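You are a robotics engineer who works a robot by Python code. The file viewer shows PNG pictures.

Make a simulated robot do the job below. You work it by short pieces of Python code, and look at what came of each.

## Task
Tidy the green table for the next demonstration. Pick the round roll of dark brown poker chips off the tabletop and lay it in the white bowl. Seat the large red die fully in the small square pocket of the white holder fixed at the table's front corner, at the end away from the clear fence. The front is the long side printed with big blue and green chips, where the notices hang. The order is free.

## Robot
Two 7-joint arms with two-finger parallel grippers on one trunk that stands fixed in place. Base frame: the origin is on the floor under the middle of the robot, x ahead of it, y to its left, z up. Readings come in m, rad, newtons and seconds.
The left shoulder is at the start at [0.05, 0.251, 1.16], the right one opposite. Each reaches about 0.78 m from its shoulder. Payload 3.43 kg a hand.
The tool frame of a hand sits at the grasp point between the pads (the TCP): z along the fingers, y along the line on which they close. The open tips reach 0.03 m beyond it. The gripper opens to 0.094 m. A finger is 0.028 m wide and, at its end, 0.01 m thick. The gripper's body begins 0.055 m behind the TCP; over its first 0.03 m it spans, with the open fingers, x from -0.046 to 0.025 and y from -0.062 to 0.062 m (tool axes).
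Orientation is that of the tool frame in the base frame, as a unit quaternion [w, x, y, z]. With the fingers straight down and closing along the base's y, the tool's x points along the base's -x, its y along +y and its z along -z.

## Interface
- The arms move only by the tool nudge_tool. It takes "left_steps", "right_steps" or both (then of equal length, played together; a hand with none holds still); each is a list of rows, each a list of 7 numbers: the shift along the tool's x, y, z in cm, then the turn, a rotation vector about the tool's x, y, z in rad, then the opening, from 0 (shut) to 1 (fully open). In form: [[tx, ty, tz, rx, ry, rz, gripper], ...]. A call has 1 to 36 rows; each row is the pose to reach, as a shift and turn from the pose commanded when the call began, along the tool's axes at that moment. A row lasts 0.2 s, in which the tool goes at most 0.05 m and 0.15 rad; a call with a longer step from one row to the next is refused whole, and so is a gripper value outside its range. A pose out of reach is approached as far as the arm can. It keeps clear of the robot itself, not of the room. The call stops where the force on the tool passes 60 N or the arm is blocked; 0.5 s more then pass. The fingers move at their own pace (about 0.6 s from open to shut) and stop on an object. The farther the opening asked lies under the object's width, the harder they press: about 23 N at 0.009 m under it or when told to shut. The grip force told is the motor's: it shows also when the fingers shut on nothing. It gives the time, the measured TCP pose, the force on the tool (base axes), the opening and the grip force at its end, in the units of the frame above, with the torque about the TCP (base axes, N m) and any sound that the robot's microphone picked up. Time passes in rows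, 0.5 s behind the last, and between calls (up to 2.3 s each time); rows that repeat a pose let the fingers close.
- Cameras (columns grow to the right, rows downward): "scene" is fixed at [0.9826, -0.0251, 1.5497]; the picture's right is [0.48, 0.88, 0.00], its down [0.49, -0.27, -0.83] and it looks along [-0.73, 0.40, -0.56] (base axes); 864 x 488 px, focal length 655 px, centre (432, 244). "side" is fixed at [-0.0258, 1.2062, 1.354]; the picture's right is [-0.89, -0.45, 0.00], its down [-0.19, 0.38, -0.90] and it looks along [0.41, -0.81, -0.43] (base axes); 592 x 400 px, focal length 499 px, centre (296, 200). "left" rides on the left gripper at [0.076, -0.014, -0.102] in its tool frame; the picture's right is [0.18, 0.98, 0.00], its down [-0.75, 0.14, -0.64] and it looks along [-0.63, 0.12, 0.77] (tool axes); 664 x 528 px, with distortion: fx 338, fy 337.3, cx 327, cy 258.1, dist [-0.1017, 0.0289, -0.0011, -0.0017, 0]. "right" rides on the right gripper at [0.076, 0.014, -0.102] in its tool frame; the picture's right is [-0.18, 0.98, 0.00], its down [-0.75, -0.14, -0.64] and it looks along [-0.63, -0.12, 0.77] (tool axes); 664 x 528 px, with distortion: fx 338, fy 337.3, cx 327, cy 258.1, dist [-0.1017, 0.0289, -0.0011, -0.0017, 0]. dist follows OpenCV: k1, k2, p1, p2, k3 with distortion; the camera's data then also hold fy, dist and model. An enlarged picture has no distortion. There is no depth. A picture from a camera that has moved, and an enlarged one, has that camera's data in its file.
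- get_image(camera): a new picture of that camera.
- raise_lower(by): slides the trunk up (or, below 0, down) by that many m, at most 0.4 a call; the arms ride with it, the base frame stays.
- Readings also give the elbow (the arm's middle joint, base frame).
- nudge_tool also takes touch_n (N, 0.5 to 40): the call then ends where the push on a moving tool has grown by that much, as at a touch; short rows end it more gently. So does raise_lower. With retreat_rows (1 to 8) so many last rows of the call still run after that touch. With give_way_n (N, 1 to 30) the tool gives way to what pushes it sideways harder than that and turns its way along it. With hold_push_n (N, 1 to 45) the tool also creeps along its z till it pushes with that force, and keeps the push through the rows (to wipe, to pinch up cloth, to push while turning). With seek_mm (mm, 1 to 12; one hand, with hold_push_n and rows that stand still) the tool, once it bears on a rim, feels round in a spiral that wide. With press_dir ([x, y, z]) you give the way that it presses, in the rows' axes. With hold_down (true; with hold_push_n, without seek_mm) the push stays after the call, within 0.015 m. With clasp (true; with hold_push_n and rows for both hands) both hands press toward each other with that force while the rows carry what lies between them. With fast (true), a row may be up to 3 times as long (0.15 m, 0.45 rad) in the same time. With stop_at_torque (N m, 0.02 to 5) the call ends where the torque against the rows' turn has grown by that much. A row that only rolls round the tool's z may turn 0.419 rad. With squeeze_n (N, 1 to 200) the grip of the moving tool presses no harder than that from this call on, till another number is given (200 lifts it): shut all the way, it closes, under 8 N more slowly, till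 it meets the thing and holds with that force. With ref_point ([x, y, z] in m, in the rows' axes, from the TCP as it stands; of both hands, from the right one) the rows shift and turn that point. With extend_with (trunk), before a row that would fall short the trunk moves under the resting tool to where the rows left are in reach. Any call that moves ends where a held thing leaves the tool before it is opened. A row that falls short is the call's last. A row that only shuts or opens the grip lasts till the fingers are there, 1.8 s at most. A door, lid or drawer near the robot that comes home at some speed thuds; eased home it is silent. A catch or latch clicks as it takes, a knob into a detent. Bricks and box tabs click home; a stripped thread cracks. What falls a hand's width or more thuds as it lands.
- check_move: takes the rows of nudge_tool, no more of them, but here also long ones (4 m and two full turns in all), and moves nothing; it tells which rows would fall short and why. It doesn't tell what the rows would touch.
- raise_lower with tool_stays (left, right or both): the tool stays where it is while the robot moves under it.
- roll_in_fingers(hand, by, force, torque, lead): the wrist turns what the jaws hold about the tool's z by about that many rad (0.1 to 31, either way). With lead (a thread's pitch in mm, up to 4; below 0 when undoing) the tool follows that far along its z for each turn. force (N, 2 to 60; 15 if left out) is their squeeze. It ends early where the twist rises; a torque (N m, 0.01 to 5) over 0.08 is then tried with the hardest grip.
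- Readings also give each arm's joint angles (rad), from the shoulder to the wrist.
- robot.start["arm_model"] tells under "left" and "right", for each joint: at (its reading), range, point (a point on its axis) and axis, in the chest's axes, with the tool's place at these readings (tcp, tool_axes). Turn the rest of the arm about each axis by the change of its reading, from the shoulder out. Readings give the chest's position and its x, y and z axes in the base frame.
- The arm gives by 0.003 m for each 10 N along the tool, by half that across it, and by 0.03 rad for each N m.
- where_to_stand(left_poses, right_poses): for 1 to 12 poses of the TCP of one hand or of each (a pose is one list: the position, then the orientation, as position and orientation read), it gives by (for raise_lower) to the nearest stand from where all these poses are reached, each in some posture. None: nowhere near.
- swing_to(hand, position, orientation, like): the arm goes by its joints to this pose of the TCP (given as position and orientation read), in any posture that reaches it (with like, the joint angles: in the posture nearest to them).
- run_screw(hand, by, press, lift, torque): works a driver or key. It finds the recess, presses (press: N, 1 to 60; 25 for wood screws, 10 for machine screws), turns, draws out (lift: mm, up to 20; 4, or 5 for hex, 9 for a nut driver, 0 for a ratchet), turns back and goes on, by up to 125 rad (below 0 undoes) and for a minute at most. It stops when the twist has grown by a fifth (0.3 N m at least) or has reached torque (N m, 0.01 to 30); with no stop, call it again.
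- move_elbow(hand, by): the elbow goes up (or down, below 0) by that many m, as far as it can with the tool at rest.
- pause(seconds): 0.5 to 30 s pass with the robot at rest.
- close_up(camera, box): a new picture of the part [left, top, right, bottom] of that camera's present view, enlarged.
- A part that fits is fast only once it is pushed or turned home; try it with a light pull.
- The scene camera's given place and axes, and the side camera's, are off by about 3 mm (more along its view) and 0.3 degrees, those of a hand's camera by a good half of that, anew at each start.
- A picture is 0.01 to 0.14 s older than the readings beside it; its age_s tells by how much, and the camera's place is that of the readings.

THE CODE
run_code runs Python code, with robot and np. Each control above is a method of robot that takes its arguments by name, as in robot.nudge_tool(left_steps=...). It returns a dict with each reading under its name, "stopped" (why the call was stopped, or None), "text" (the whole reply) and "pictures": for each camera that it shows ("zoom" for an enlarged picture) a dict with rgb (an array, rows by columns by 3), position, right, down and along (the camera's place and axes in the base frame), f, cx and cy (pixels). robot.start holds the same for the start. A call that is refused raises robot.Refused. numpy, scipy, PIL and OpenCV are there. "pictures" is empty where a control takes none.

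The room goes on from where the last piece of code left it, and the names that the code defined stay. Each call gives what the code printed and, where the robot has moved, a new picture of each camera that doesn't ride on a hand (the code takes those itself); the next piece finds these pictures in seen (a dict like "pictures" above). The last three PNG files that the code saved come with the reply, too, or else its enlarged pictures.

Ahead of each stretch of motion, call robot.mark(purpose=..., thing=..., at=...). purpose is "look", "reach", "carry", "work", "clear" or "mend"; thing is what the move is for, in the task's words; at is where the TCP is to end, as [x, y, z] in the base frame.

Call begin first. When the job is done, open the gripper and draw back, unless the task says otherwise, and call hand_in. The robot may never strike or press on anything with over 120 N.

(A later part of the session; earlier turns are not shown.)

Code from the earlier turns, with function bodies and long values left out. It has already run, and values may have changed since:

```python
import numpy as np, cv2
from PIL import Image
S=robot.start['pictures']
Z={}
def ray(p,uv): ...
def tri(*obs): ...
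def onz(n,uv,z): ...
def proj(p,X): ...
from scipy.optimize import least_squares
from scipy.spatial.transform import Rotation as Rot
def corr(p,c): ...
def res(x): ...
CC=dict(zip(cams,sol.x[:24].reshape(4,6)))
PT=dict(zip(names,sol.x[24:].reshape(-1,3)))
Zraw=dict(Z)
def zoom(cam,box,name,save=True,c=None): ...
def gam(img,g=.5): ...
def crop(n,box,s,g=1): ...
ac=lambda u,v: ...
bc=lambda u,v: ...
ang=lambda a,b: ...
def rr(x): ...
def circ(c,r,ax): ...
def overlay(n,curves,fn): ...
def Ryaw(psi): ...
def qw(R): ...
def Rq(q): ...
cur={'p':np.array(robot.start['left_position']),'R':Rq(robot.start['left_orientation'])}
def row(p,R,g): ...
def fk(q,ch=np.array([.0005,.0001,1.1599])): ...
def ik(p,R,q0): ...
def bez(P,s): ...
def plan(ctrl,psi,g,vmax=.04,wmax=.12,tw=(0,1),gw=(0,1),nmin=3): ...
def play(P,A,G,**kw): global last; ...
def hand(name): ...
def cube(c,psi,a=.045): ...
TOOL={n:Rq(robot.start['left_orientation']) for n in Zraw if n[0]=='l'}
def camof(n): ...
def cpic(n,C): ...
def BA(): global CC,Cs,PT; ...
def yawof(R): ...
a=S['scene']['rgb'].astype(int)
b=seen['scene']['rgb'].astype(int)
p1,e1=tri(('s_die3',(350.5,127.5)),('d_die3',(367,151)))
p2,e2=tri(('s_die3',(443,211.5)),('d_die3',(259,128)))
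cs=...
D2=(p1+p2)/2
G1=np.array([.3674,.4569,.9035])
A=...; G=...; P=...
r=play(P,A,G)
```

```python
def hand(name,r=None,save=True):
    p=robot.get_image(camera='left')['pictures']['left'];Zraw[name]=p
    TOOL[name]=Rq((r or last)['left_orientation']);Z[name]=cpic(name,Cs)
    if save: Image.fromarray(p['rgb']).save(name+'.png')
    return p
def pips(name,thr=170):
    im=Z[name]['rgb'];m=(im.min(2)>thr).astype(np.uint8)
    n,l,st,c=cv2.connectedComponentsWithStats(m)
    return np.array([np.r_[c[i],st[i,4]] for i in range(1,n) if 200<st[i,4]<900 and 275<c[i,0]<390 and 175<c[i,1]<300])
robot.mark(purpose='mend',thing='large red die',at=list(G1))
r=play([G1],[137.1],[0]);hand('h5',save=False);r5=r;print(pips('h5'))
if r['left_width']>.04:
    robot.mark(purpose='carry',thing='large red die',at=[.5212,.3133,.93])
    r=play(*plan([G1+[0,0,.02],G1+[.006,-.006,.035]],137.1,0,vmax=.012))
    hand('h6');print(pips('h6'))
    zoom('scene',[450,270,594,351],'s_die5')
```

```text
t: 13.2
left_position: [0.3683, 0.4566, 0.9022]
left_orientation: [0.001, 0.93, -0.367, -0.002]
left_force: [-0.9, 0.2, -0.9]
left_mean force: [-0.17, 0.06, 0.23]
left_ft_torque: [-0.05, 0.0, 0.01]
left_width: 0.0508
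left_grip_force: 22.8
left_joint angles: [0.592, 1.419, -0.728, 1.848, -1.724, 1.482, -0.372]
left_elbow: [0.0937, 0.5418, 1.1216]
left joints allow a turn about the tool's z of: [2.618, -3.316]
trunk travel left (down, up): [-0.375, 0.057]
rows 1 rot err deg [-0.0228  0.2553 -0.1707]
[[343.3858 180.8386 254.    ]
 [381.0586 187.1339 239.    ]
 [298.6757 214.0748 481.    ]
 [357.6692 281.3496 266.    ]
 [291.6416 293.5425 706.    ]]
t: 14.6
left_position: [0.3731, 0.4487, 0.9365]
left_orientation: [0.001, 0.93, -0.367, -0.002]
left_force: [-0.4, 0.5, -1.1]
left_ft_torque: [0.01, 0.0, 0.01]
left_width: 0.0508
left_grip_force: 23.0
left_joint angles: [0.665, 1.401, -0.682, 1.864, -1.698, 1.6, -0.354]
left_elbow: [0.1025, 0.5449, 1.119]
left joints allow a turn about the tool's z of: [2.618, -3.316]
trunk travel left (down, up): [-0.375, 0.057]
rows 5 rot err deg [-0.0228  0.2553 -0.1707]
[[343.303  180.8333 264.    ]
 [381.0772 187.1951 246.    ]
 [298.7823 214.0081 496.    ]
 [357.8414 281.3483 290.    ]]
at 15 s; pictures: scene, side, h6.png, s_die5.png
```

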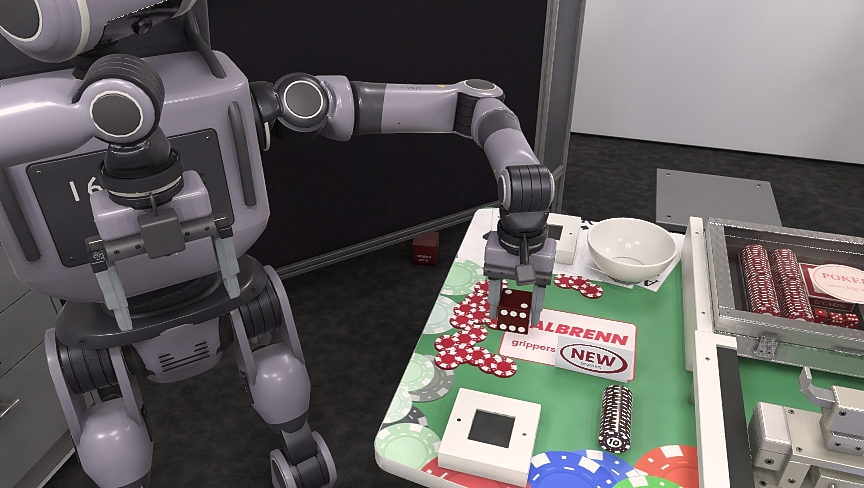

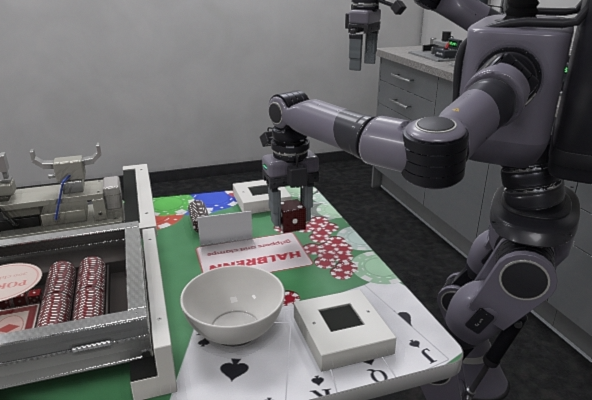

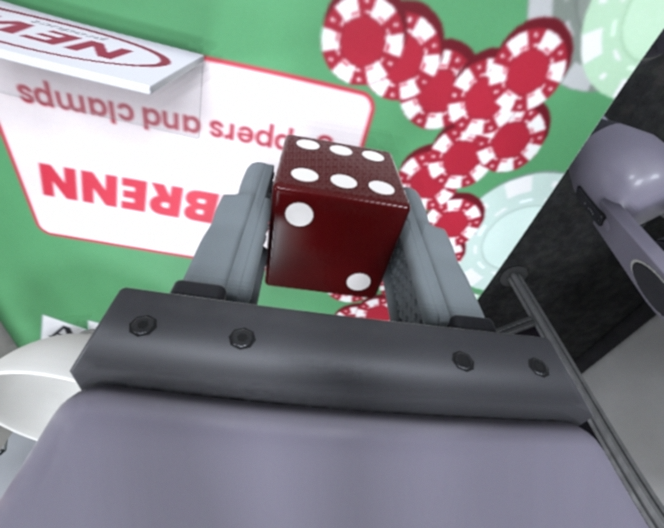

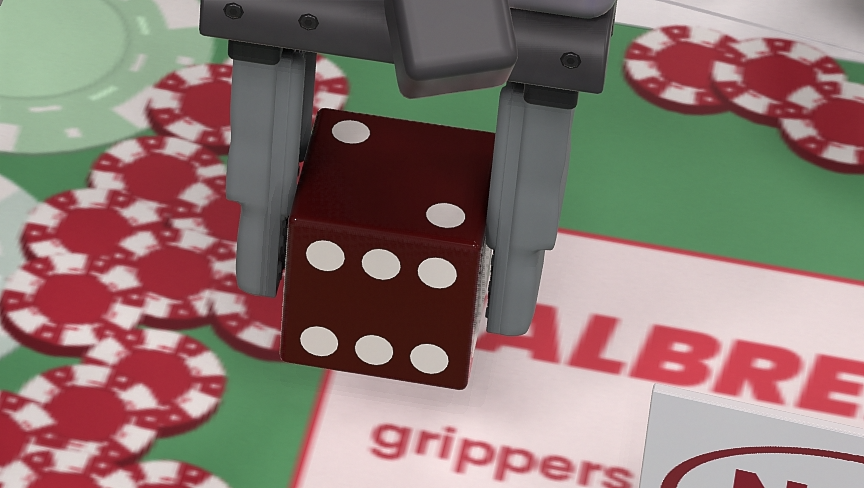

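```python
zoom('side',[262,180,326,240],'d_grip')
Image.fromarray(gam(cv2.resize(Z['d_grip']['rgb'],None,fx=1.6,fy=1.6,interpolation=cv2.INTER_CUBIC),.6)).save('a.png')
p=robot.close_up(camera='left',box=[220,125,460,325])['pictures']['zoom'];Image.fromarray(gam(p['rgb'],.6)).save('b.png')
p=robot.close_up(camera='right',box=[100,130,600,350])['pictures']['zoom'];Image.fromarray(gam(cv2.resize(p['rgb'],None,fx=1.6,fy=1.6,interpolation=cv2.INTER_CUBIC),.6)).save('c.png')
```

```text
at 15 s; pictures: a.png, b.png, c.png
```

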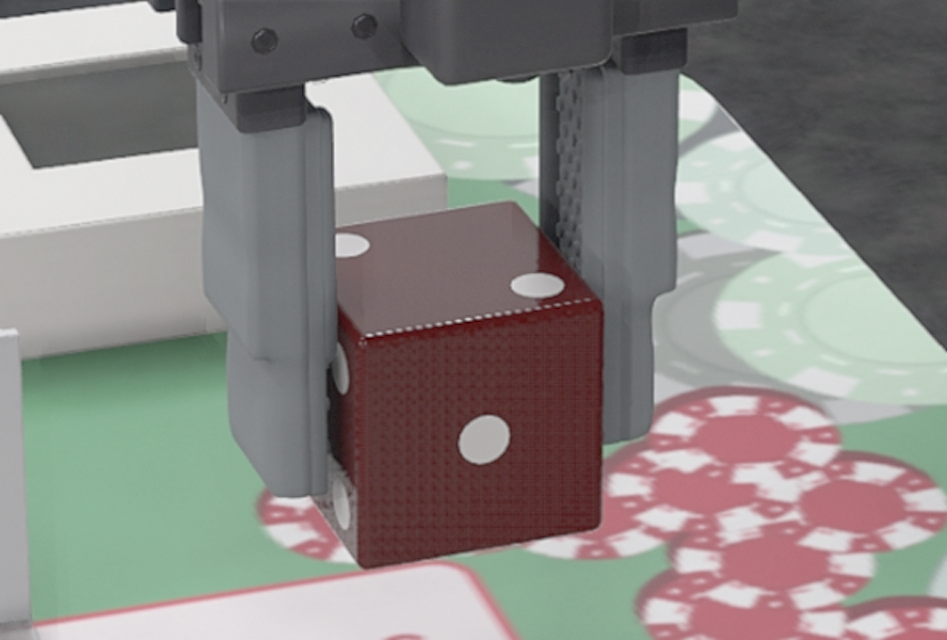

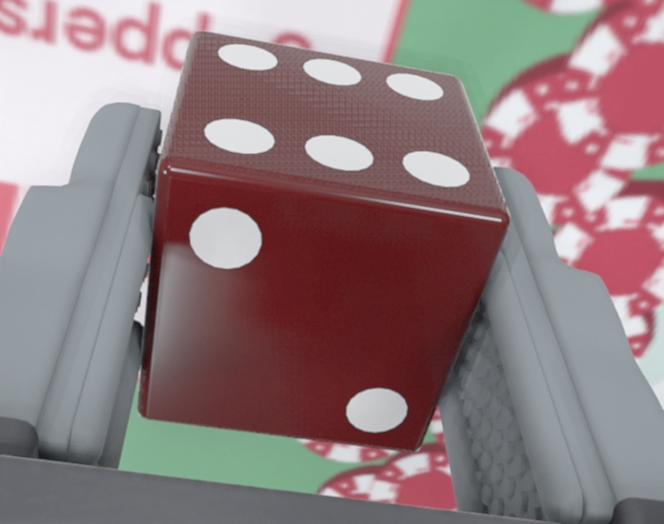

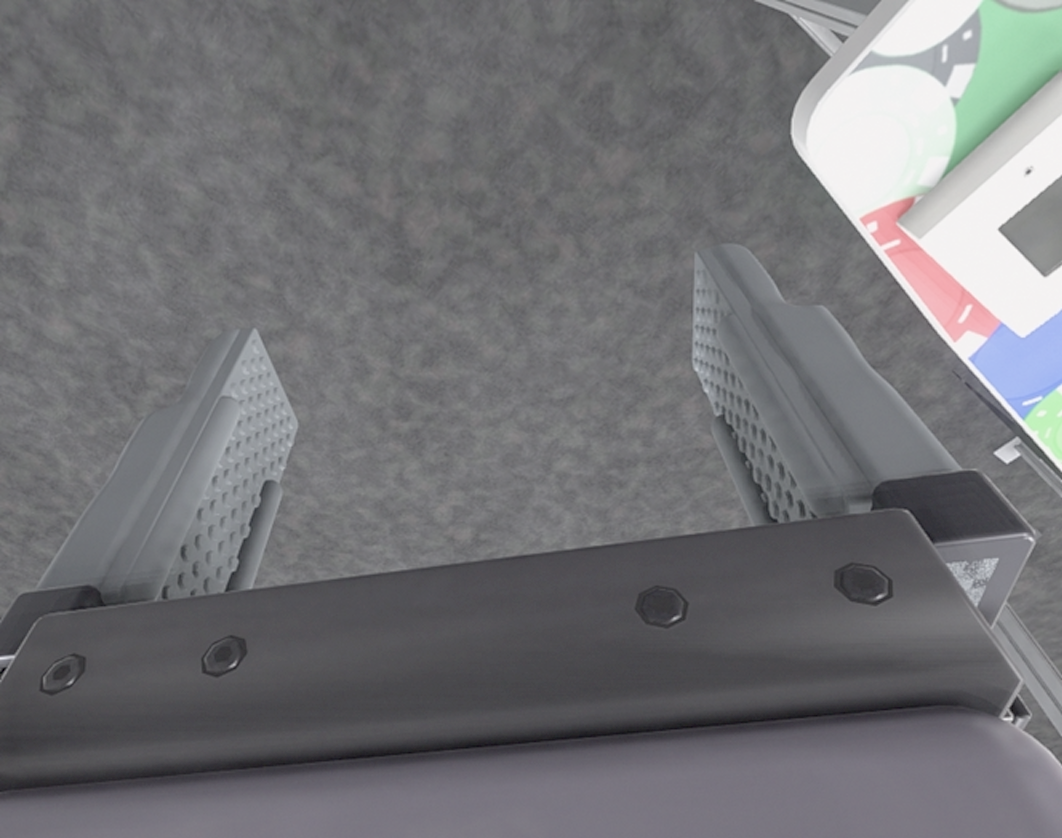

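```python
r6=last
q1,e1=tri(('s_die5',(351,131.5)),('h6',(357.8,281.3)));q2,e2=tri(('s_die5',(446,215)),('h6',(298.8,214.0)))
Rt=Rq(r6['left_orientation']);off=Rt.inv().apply((q1+q2)/2-np.array(r6['left_position']))
dy=ang(q1,q2)+135-yawof(Rt);print(q1,e1,q2,e2,'offset',off,'dyaw',dy)
Hc=np.array([.5213,.3133,.8902])
psi=135-np.clip(dy,-1,1)
T1=Hc-Ryaw(psi).apply(off*[1,1,0]);T1[2]=.942;print(T1)
robot.mark(purpose='carry',thing='large red die',at=[T1[0],T1[1],.928])
r=play(*plan([[.39,.433,.965],[.50,.333,.962],[T1[0],T1[1],.965],T1],psi,0,vmax=.022))
hand('h7');print(pips('h7'));r7=r
zoom('scene',[410,365,590,467],'s_ov')
zoom('side',[215,150,314,217],'d_ov')
```

```text
[0.3509 0.4523 0.9391] [np.float64(0.1), np.float64(0.1)] [0.3922 0.4521 0.9419] [np.float64(0.5), np.float64(0.5)] offset [-0.0035 -0.0015 -0.004 ] dyaw -2.2263098401994625
[0.5228 0.3098 0.942 ]
t: 17.6
left_position: [0.5243, 0.3076, 0.9389]
left_orientation: [0.002, 0.928, -0.374, -0.002]
left_force: [-0.2, 0.8, -1.1]
left_ft_torque: [0.02, 0.0, 0.01]
left_width: 0.0508
left_grip_force: 23.1
left_joint angles: [1.155, 0.719, -0.997, 1.375, -1.934, 1.787, -0.237]
left_elbow: [0.2705, 0.4337, 1.0767]
left joints allow a turn about the tool's z of: [2.793, -3.316]
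trunk travel left (down, up): [-0.375, 0.057]
rows 14 rot err deg [-0.1266  0.2982  0.0994]
[[343.2814 180.711  263.    ]
 [381.0569 187.1423 246.    ]
 [298.752  213.9707 512.    ]
 [357.6444 281.1889 270.    ]]
at 18 s; pictures: scene, side, h7.png, s_ov.png, d_ov.png
```

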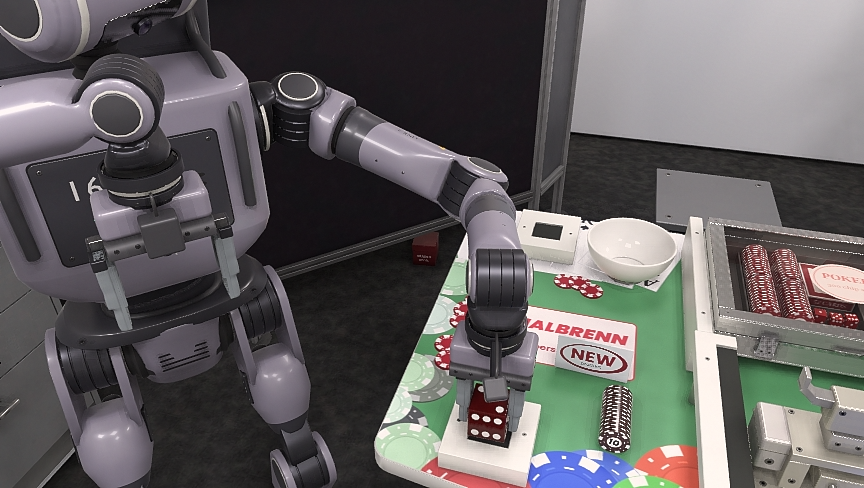

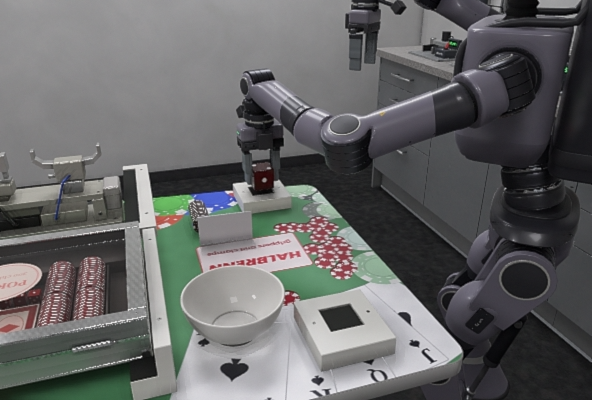

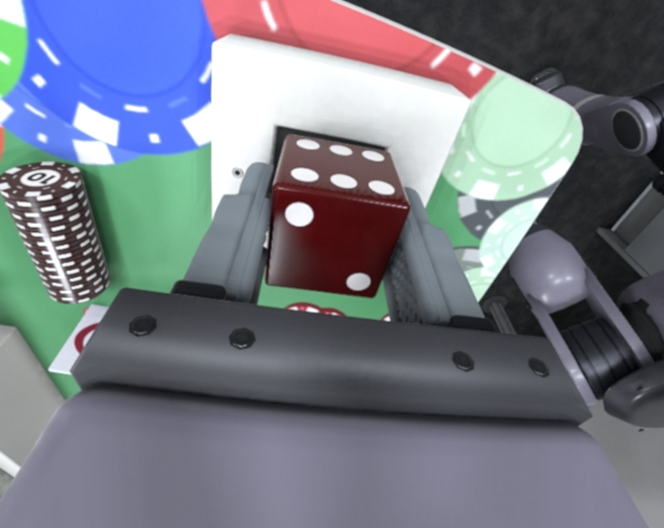

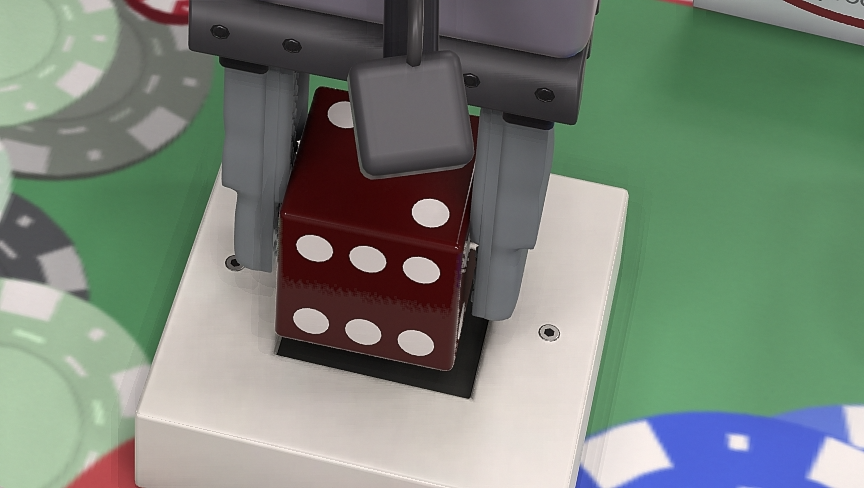

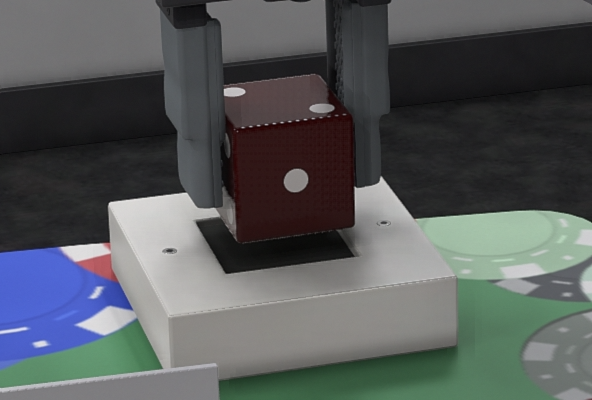

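```python
q2,e2=tri(('s_ov',(430.5,213)),('d_ov',(233.5,92)));q1,e1=tri(('s_ov',(345,114)),('d_ov',(322,108)))
print(q1,e1,q2,e2,(q1+q2)/2,ang(q1,q2))
# cube fit to corners and pips
ob=[('s_ov',(430.5,213),(.0136,-.0136,.0228)),('d_ov',(233.5,92),(.0136,-.0136,.0228)),('d_ov',(322,108),(-.0136,.0136,.0228)),('d_ov',(296,180.5),(0,.0228,0)),
('s_ov',(314.5,248),(-.0136,-.0228,.0136)),('s_ov',(367.5,259),(0,-.0228,.0136)),('s_ov',(421.5,270),(.0136,-.0228,.0136)),('s_ov',(311,321),(-.0136,-.0228,-.0136)),('s_ov',(363.5,332),(0,-.0228,-.0136)),('s_ov',(416,343),(.0136,-.0228,-.0136))]
def fitdie(ob,x0=[.52,.31,.92,0,0,0]):
    def f(x):
        R=Rot.from_rotvec(x[3:])*Rot.from_euler('z',45,degrees=True)
        return np.concatenate([proj(n,x[:3]+R.apply(p))[0]-uv for n,uv,p in ob])
    s=least_squares(f,x0,x_scale=.001);print(s.x[:3],np.degrees(s.x[3:]),np.abs(s.fun).max());return s.x
x=fitdie(ob)
sl=tri(('s_ov',(234,263)),('d_ov',(384,223)))[0];sr=tri(('s_ov',(549,332.5)),('d_ov',(169.5,251)))[0];print('screws',sl,sr,(sl+sr)/2)
out=np.array([onz('s_pock',ac(*p),.8903) for p in [(222,45),(960,206),(818,795),(46,617)]]);print('pocket',out.mean(0))
print('die-tcp',x[:3]-np.array(r7['left_position']))
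```

```text
[0.5032 0.308  0.9455] [np.float64(0.2), np.float64(0.2)] [0.5417 0.3087 0.9455] [np.float64(0.0), np.float64(0.0)] [0.5225 0.3083 0.9455] 1.0225627204437047
[0.5232 0.3075 0.922 ] [-0.6507 -0.8003  1.6015] 2.6056579832911666
screws [0.4914 0.2828 0.8909] [0.5516 0.343  0.891 ] [0.5215 0.3129 0.8909]
pocket [0.5215 0.3134 0.8903]
die-tcp [-0.0011 -0.0001 -0.0169]
at 18 s; pictures: none, as the robot has not moved
```

```python
d=np.array([-.0014,.0053,0]);p0=cur['p'].copy()
P=[p0+d*.6+[0,0,-.001],p0+d+[0,0,-.003]]+[p0+d+[0,0,-z] for z in [.0055,.008,.010,.0115,.013,.0145,.016,.0175]]
robot.mark(purpose='carry',thing='large red die',at=[.5229,.3129,.926])
r=play(P,[135.4]+[135.0]*9,[0]*10,touch_n=4)
hand('h8');print(pips('h8'));r8=r
zoom('scene',[420,385,564,466],'s_in')
zoom('side',[215,150,314,217],'d_in')
```

```text
t: 19.9
left_position: [0.5213, 0.3132, 0.9296]
left_orientation: [0.001, 0.924, -0.383, -0.003]
left_force: [-0.2, -0.3, 0.8]
left_ft_torque: [0.02, 0.03, -0.02]
left_width: 0.0508
left_grip_force: 22.9
left_joint angles: [1.136, 0.731, -1.002, 1.374, -1.939, 1.761, -0.269]
left_elbow: [0.2656, 0.4357, 1.0712]
left joints allow a turn about the tool's z of: [2.793, -3.316]
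trunk travel left (down, up): [-0.377, 0.055]
stopped in row 9 (left hand): the force on the tool changed by as much as was asked; the commanded pose now lies on the row's line, as far along as the tool got
rows 10 rot err deg [ 0.0257  0.3614 -0.0282]
[[343.2405 180.7176 262.    ]
 [381.0571 187.1673 245.    ]
 [298.692  214.0117 513.    ]
 [357.6557 281.2527 273.    ]]
at 20 s; pictures: scene, side, h8.png, s_in.png, d_in.png
```

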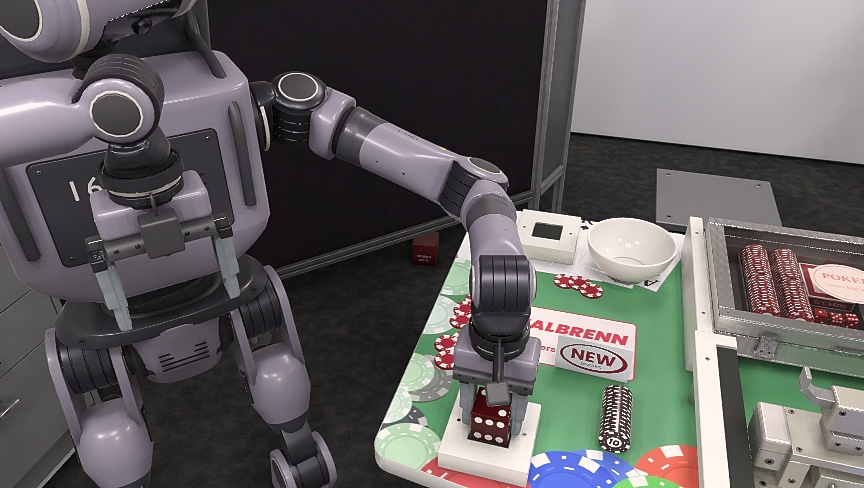

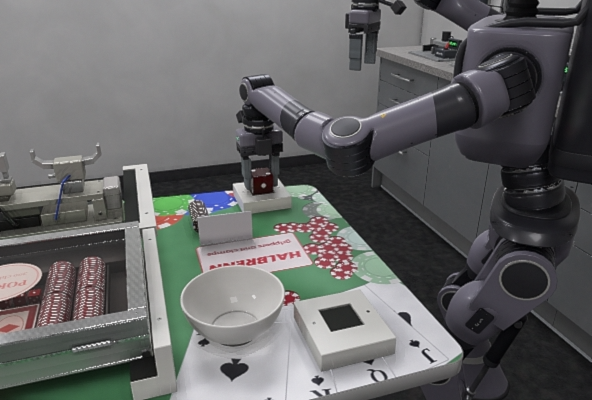

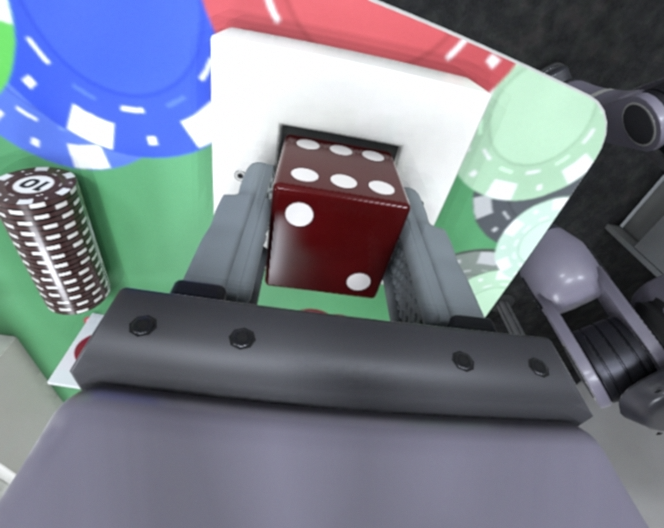

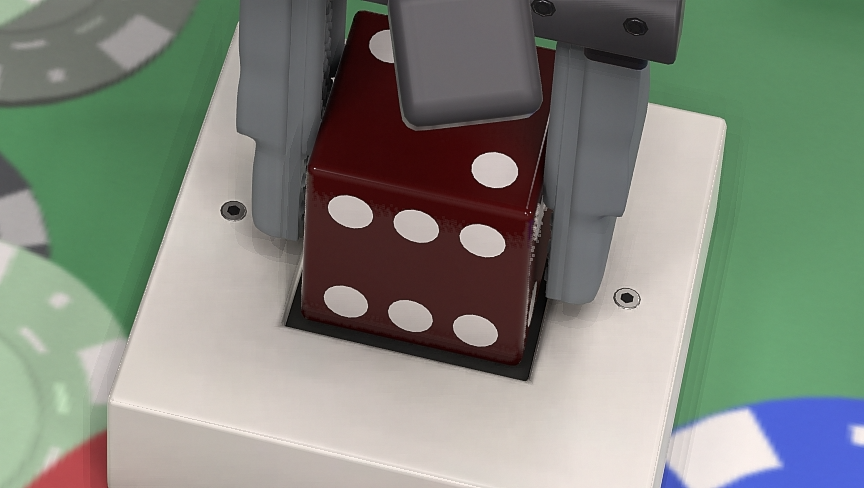

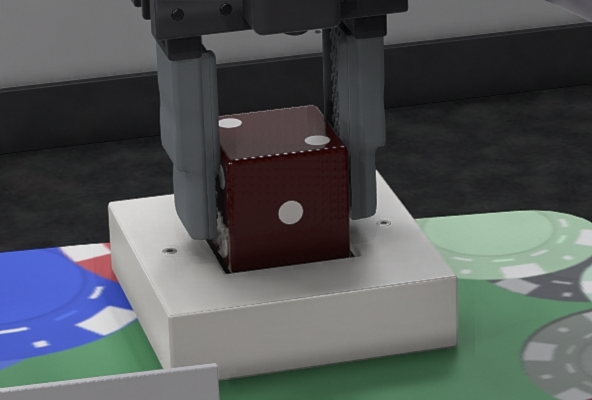

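```python
def blob(n,uv,r=26,thr=None):
    im=Z[n]['rgb'][...,1].astype(float);u,v=int(uv[0]),int(uv[1])
    c=im[v-2:v+3,u-2:u+3].mean();m=(im>c*.65).astype(np.uint8)
    k,l,st,ce=cv2.connectedComponentsWithStats(m);i=l[v,u]
    return tuple(ce[i]) if st[i,4]<3000 else uv
def fitdie(ob,x0=[.52,.31,.92,0,0,0],h=.0231,s_=.0136):
    ob=[(n,blob(n,uv),p) for n,uv,p in ob]
    def f(x):
        R=Rot.from_rotvec(x[3:6])*Rot.from_euler('z',45,degrees=True)
        r=[proj(n,x[:3]+R.apply([{1:x[7],2:x[6],0:0}[abs(k)]*np.sign(k) for k in p]))[0]-uv for n,uv,p in ob]
        return np.r_[np.concatenate(r),(x[6]-h)/.0005,(x[7]-s_)/.0005]
    s=least_squares(f,list(x0)+[h,s_],x_scale=.001);print(s.x[:3],np.degrees(s.x[3:6]),s.x[6:],np.abs(s.fun).max());return s.x
six=[(-1,-2,1),(0,-2,1),(1,-2,1),(-1,-2,-1),(0,-2,-1),(1,-2,-1)]
xt=fitdie([('s_die3',(443,211.5),(1,-1,2)),('s_die3',(350.5,127.5),(-1,1,2)),('d_die3',(259,128),(1,-1,2)),('d_die3',(367,151),(-1,1,2)),('d_die3',(338,237),(0,2,0))]+[('s_die3',u,p) for u,p in zip([(325,250),(379,259),(434,268),(319,332),(373,340),(426,349)],six)],[.367,.457,.885,0,0,0])
xi=fitdie([('s_in',(494,170),(1,-1,2)),('d_in',(229,123),(1,-1,2)),('d_in',(317,140),(-1,1,2)),('d_in',(290,212),(0,2,0))]+[('s_in',u,p) for u,p in zip([(350,211),(416,226),(482,240),(345,301),(410,316),(475,330)],six)])
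print('rise over table',xi[2]-xt[2],'holder',[PT[k][2] for k in ['A','D','Ab','Db']])
Ryz=Rot.from_euler('z',45,degrees=True);print('off in holder axes',Ryz.inv().apply(xi[:3]-[.5215,.3133,0]))
Image.fromarray(crop('s_in',[260,230,580,400],3,.6)).save('a.png')
Image.fromarray(crop('d_in',[190,190,380,290],5,.6)).save('b.png')
p=robot.close_up(camera='left',box=[262,110,422,190])['pictures']['zoom'];Image.fromarray(gam(p['rgb'],.7)).save('c.png')
```

```text
[0.3672 0.457  0.8843] [ 0.0331 -0.0434  1.8402] [0.0235 0.0136] 0.8520943918305796
[0.5215 0.3141 0.9115] [-0.1558 -0.2167 -0.2632] [0.0235 0.0136] 0.7986748625874174
rise over table 0.02720237190192132 holder [np.float64(0.8903850589375385), np.float64(0.8901793804681272), np.float64(0.8626496194406479), np.float64(0.8619329421446712)]
off in holder axes [0.0005 0.0006 0.9115]
at 20 s; pictures: a.png, b.png, c.png
```

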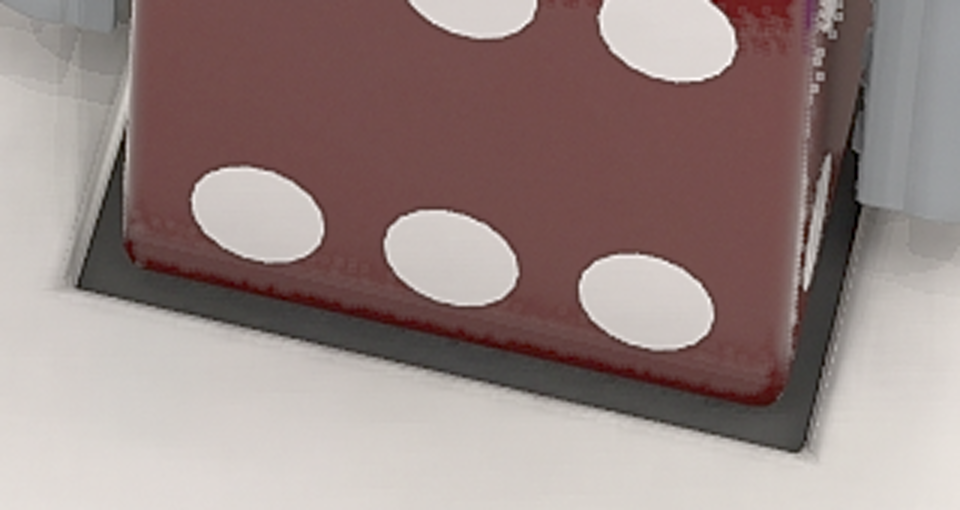

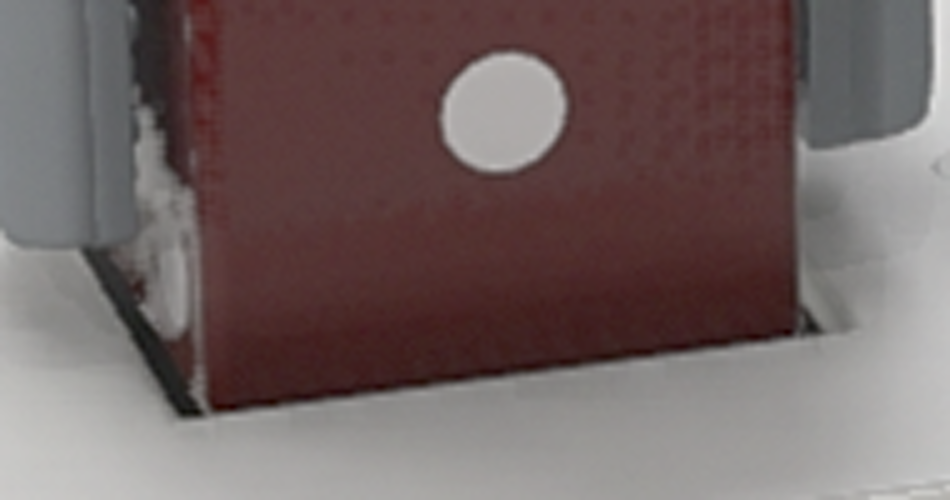

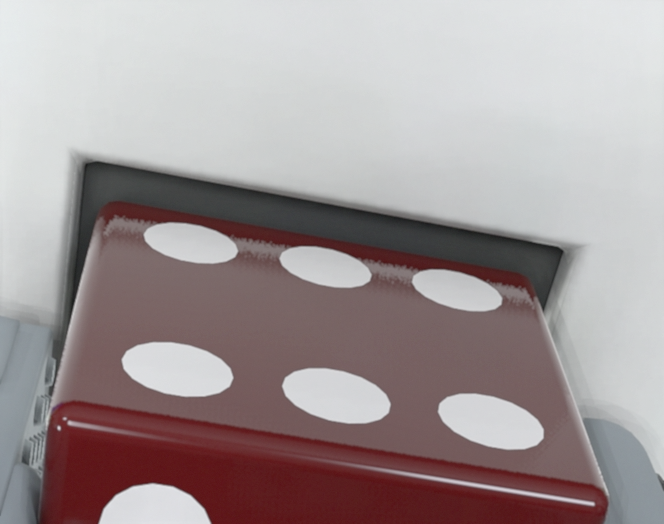

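```python
p0=cur['p'].copy()
robot.mark(purpose='work',thing='large red die',at=list(p0))
r=play([p0+[0,0,-z] for z in [.0015,.003,.0045,.006]],[135]*4,[0]*4,touch_n=9)
hand('h9',save=False);print(pips('h9'));r9=r
zoom('scene',[420,385,564,466],'s_in2')
zoom('side',[215,150,314,217],'d_in2',False)
xi2=fitdie([('s_in2',(494,170),(1,-1,2)),('d_in2',(229,123),(1,-1,2)),('d_in2',(317,140),(-1,1,2)),('d_in2',(290,212),(0,2,0))]+[('s_in2',u,p) for u,p in zip([(350,211),(416,226),(482,240),(345,301),(410,316),(475,330)],six)])
```

```text
t: 21.4
left_position: [0.5212, 0.3131, 0.9296]
left_orientation: [0.001, 0.924, -0.383, -0.003]
left_force: [-1.0, -0.5, 0.8]
left_ft_torque: [0.04, 0.0, 0.0]
left_width: 0.0508
left_grip_force: 23.4
left_joint angles: [1.138, 0.731, -1.004, 1.374, -1.937, 1.761, -0.269]
left_elbow: [0.2656, 0.4357, 1.0712]
left joints allow a turn about the tool's z of: [2.793, -3.316]
trunk travel left (down, up): [-0.377, 0.055]
stopped in row 4 (left hand): the force on the tool changed by as much as was asked; the commanded pose now lies on the row's line, as far along as the tool got
rows 4 rot err deg [ 0.0257  0.3614 -0.0282]
[[343.2769 180.7692 260.    ]
 [381.0451 187.1885 244.    ]
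 [298.748  213.9843 508.    ]
 [357.7208 281.1396 265.    ]]
[0.5214 0.314  0.9115] [-0.1628 -0.2205 -0.2883] [0.0235 0.0136] 0.7939471796758191
at 21 s; pictures: scene, side, s_in2.png
```

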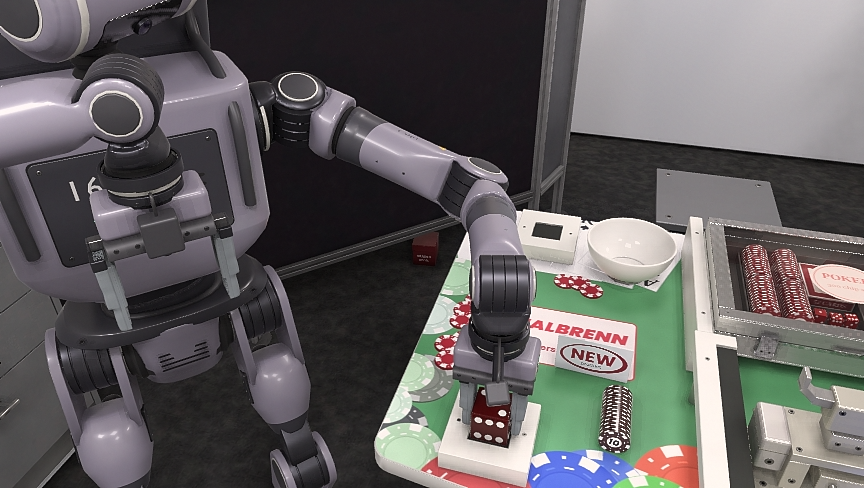

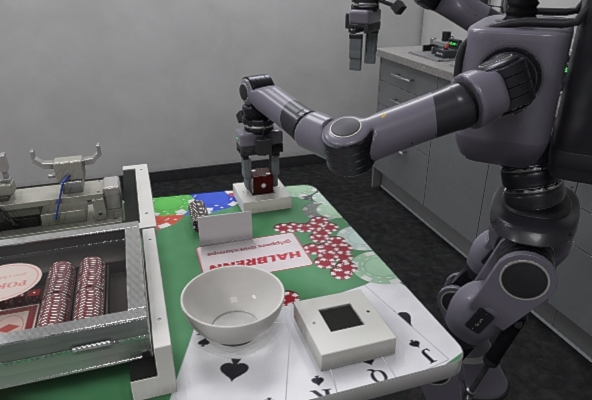

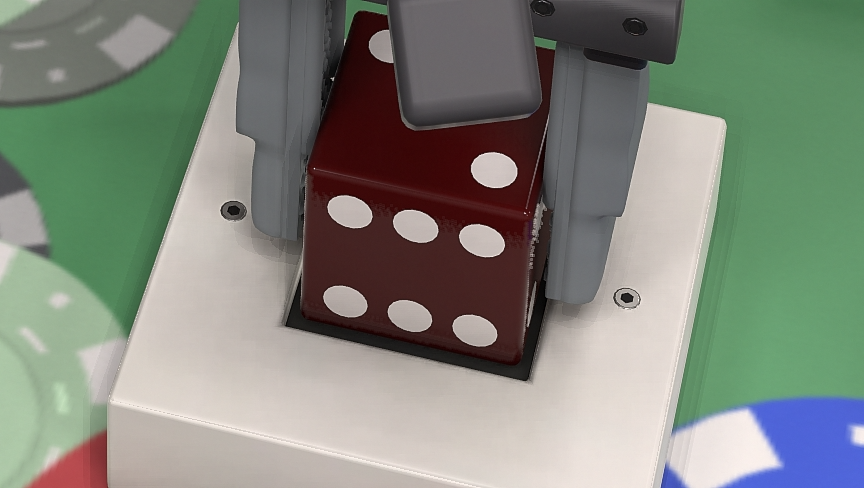

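```python
p=robot.close_up(camera='right',box=[150,175,270,330])['pictures']['zoom'];Zraw['r_f']=p;Z['r_f']=p
Rr=Rq(last['right_orientation']);pr=np.array(last['right_position'])
cvs=[]
for zz in [.03,.02,.01,0]:
    cvs.append(pr+Rr.apply([[-.014,-.047,zz],[.014,-.047,zz]]))
Z['r_f']=corr(p,CC['right0'])
im=overlay('r_f',cvs,None);Image.fromarray(cv2.resize(gam(im,.6),None,fx=1.5,fy=1.5)).save('a.png')
p=robot.close_up(camera='left',box=[0,150,150,330])['pictures']['zoom'];Zraw['h9z']=p;TOOL['h9z']=Rq(last['left_orientation']);Z['h9z']=cpic('h9z',Cs)
R0=np.array([.6103,.4391,.8807]);R1=np.array([.5518,.4972,.8807])
cv=[circ(R0,.0195,R1-R0),circ(R1,.0195,R1-R0)]
overlay('h9z',cv,'b.png')
zoom('scene',[540,375,684,456],'s_roll2',False);overlay('s_roll2',cv,'c.png')
```

```text
at 21 s; pictures: a.png, b.png, c.png
```

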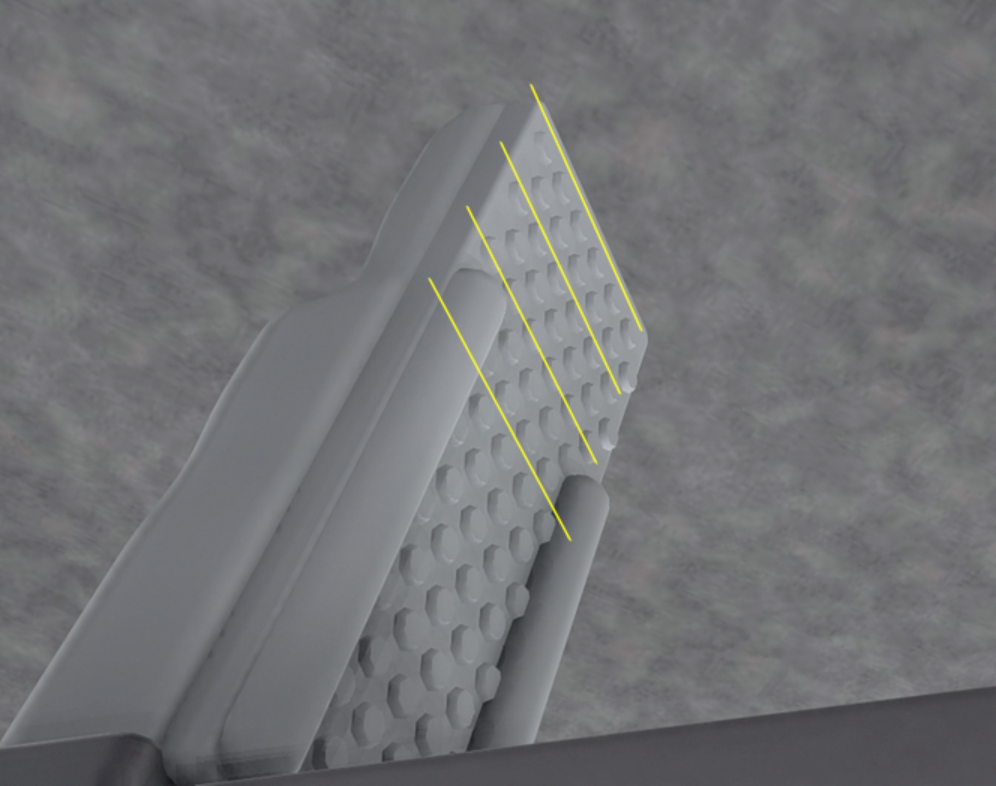

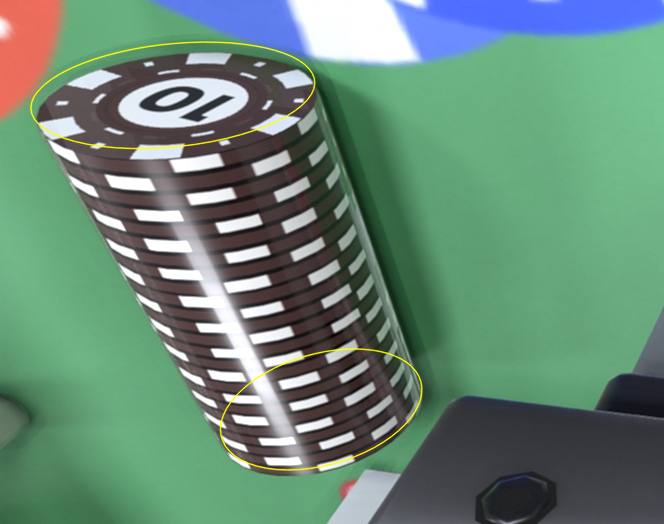

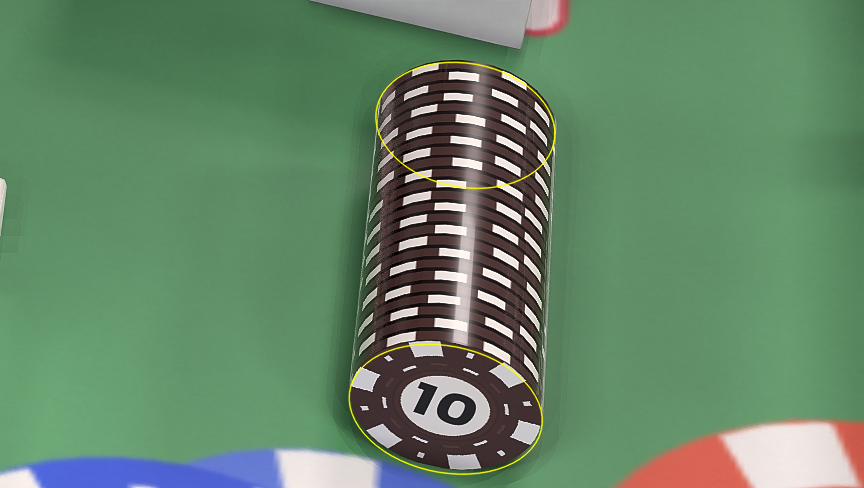

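```python
p0=cur['p'].copy()
up=p0+[0,0,.055]
robot.mark(purpose='clear',thing='large red die',at=list(up))
cur['g']=.75
P,A,G=plan([up],135,.75,vmax=.025)
r=play(np.vstack([p0,P]),np.r_[135,A],np.r_[.75,G])
cur['p']=np.array(r['left_position'])
G2=np.array([.5806,.4686,.8985])
robot.mark(purpose='reach',thing='roll of dark brown poker chips',at=list(G2))
r=play(*plan([[.535,.35,1.0],[.5806,.4686,1.01],[.5806,.4686,.98],G2],135.2,.75,vmax=.03))
hand('h10')
overlay('h10',cv,'h10.png')
zoom('scene',[540,365,700,456],'s_roll3')
zoom('scene',[420,385,564,466],'s_in3')
```

```text
t: 23.2
left_position: [0.5215, 0.3129, 0.9834]
left_orientation: [0.001, 0.924, -0.382, -0.003]
left_force: [-0.3, -0.3, 0.4]
left_ft_torque: [-0.03, -0.01, -0.03]
left_width: 0.0697
left_grip_force: 0.1
left_joint angles: [1.276, 0.747, -1.052, 1.382, -1.847, 1.836, -0.241]
left_elbow: [0.2741, 0.4416, 1.1057]
left joints allow a turn about the tool's z of: [2.793, -3.316]
trunk travel left (down, up): [-0.377, 0.055]
rows 4 rot err deg [0.0257 0.3615 0.0776]
t: 25.8
left_position: [0.5812, 0.4689, 0.8987]
left_orientation: [0.002, 0.924, -0.383, -0.003]
left_force: [-0.5, -0.1, -0.3]
left_ft_torque: [0.0, -0.01, 0.0]
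left_width: 0.0697
left_grip_force: 0.0
left_joint angles: [1.33, 0.586, -1.122, 0.452, -1.939, 1.531, -0.956]
left_elbow: [0.3029, 0.4016, 1.1089]
left joints allow a turn about the tool's z of: [2.094, -4.014]
trunk travel left (down, up): [-0.377, 0.055]
rows 11 rot err deg [-0.0809  0.4051 -0.2282]
at 26 s; pictures: scene, side, h10.png, s_roll3.png, s_in3.png
```

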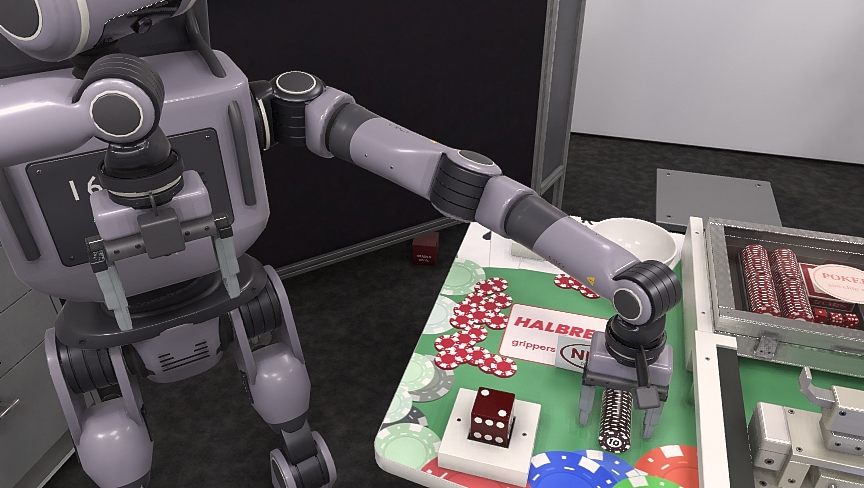

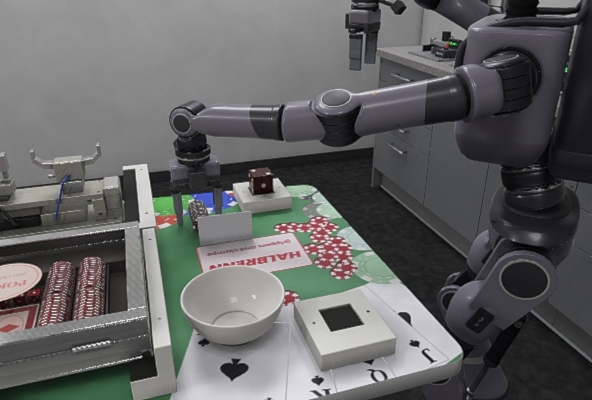

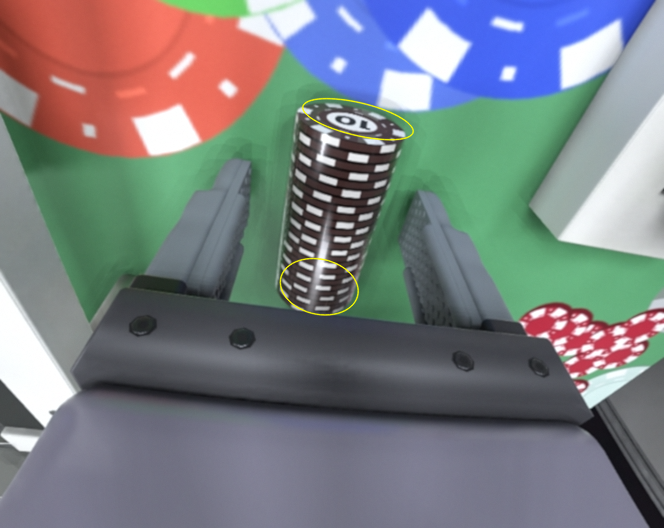

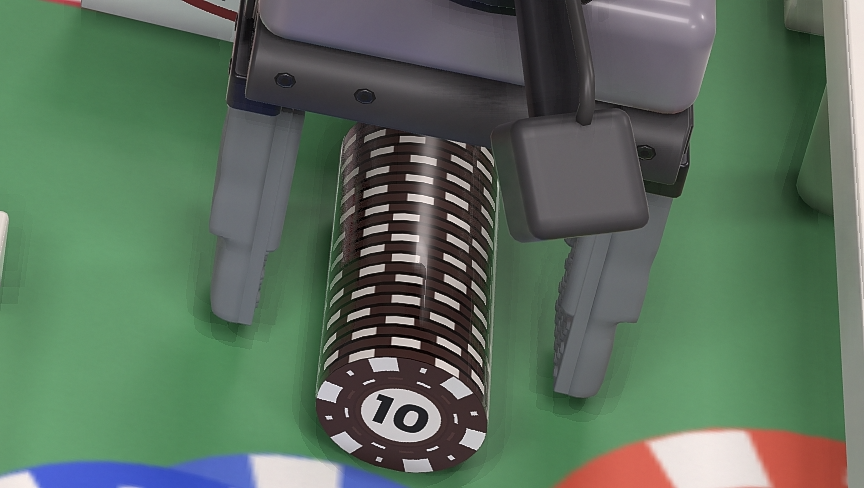

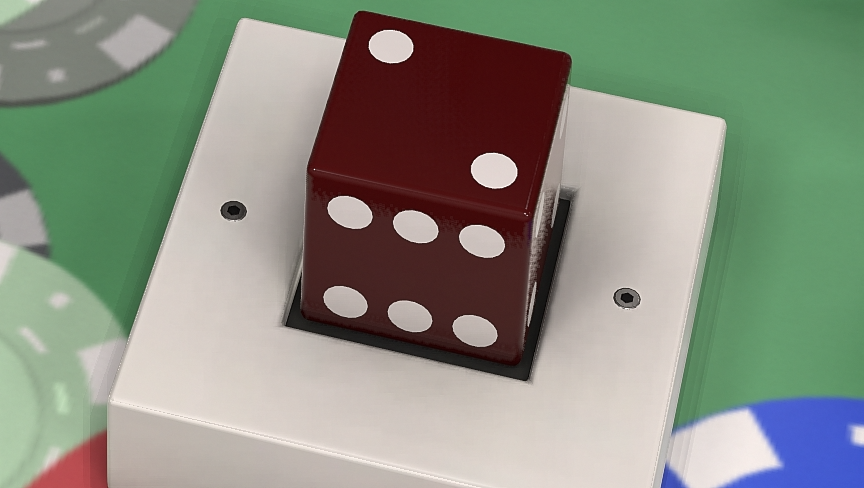

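```python
robot.mark(purpose='reach',thing='roll of dark brown poker chips',at=list(G2))
r=play([G2+[.0004,.0004,-.001]],[135.2],[0]);hand('h11');r11=r
if r['left_width']>.033:
    robot.mark(purpose='carry',thing='roll of dark brown poker chips',at=[.3255,.7235,.915])
    r=play(*plan([cur['p']+[0,0,.04]],135.2,0,vmax=.013))
    hand('h12');r12=r
    zoom('scene',[540,350,700,441],'s_roll4')
    m=np.zeros((528,664),np.uint8);m[110:300,300:380]=255
    g=lambda n:cv2.cvtColor(Z[n]['rgb'],cv2.COLOR_RGB2GRAY)
    def slip(a,b):
        f=cv2.goodFeaturesToTrack(g(a),40,.05,6,mask=m);f2,st,_=cv2.calcOpticalFlowPyrLK(g(a),g(b),f,None,winSize=(15,15),maxLevel=1)
        print('slip px',np.median((f2-f)[st[:,0]==1],0))
    slip('h11','h12')
```

```text
t: 26.9
left_position: [0.5812, 0.4679, 0.8972]
left_orientation: [0.002, 0.924, -0.383, -0.003]
left_force: [-0.3, -0.2, 0.2]
left_ft_torque: [-0.02, 0.02, -0.02]
left_width: 0.0382
left_grip_force: 22.9
left_joint angles: [1.333, 0.579, -1.122, 0.436, -1.939, 1.527, -0.965]
left_elbow: [0.303, 0.3972, 1.1092]
left joints allow a turn about the tool's z of: [1.92, -4.014]
trunk travel left (down, up): [-0.377, 0.055]
rows 1 rot err deg [-0.0809  0.4051 -0.2282]
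t: 28.4
left_position: [0.5823, 0.4702, 0.937]
left_orientation: [0.002, 0.924, -0.383, -0.003]
left_force: [1.1, 0.9, -3.3]
left_ft_torque: [0.0, -0.04, -0.01]
left_width: 0.0382
left_grip_force: 23.6
left_joint angles: [1.391, 0.616, -1.127, 0.504, -1.937, 1.609, -0.935]
left_elbow: [0.2985, 0.409, 1.1259]
left joints allow a turn about the tool's z of: [2.094, -4.014]
trunk travel left (down, up): [-0.377, 0.055]
rows 5 rot err deg [-0.0809  0.4051 -0.2282]
slip px [[-0.0615  0.0011]]
at 28 s; pictures: scene, side, h11.png, h12.png, s_roll4.png
```

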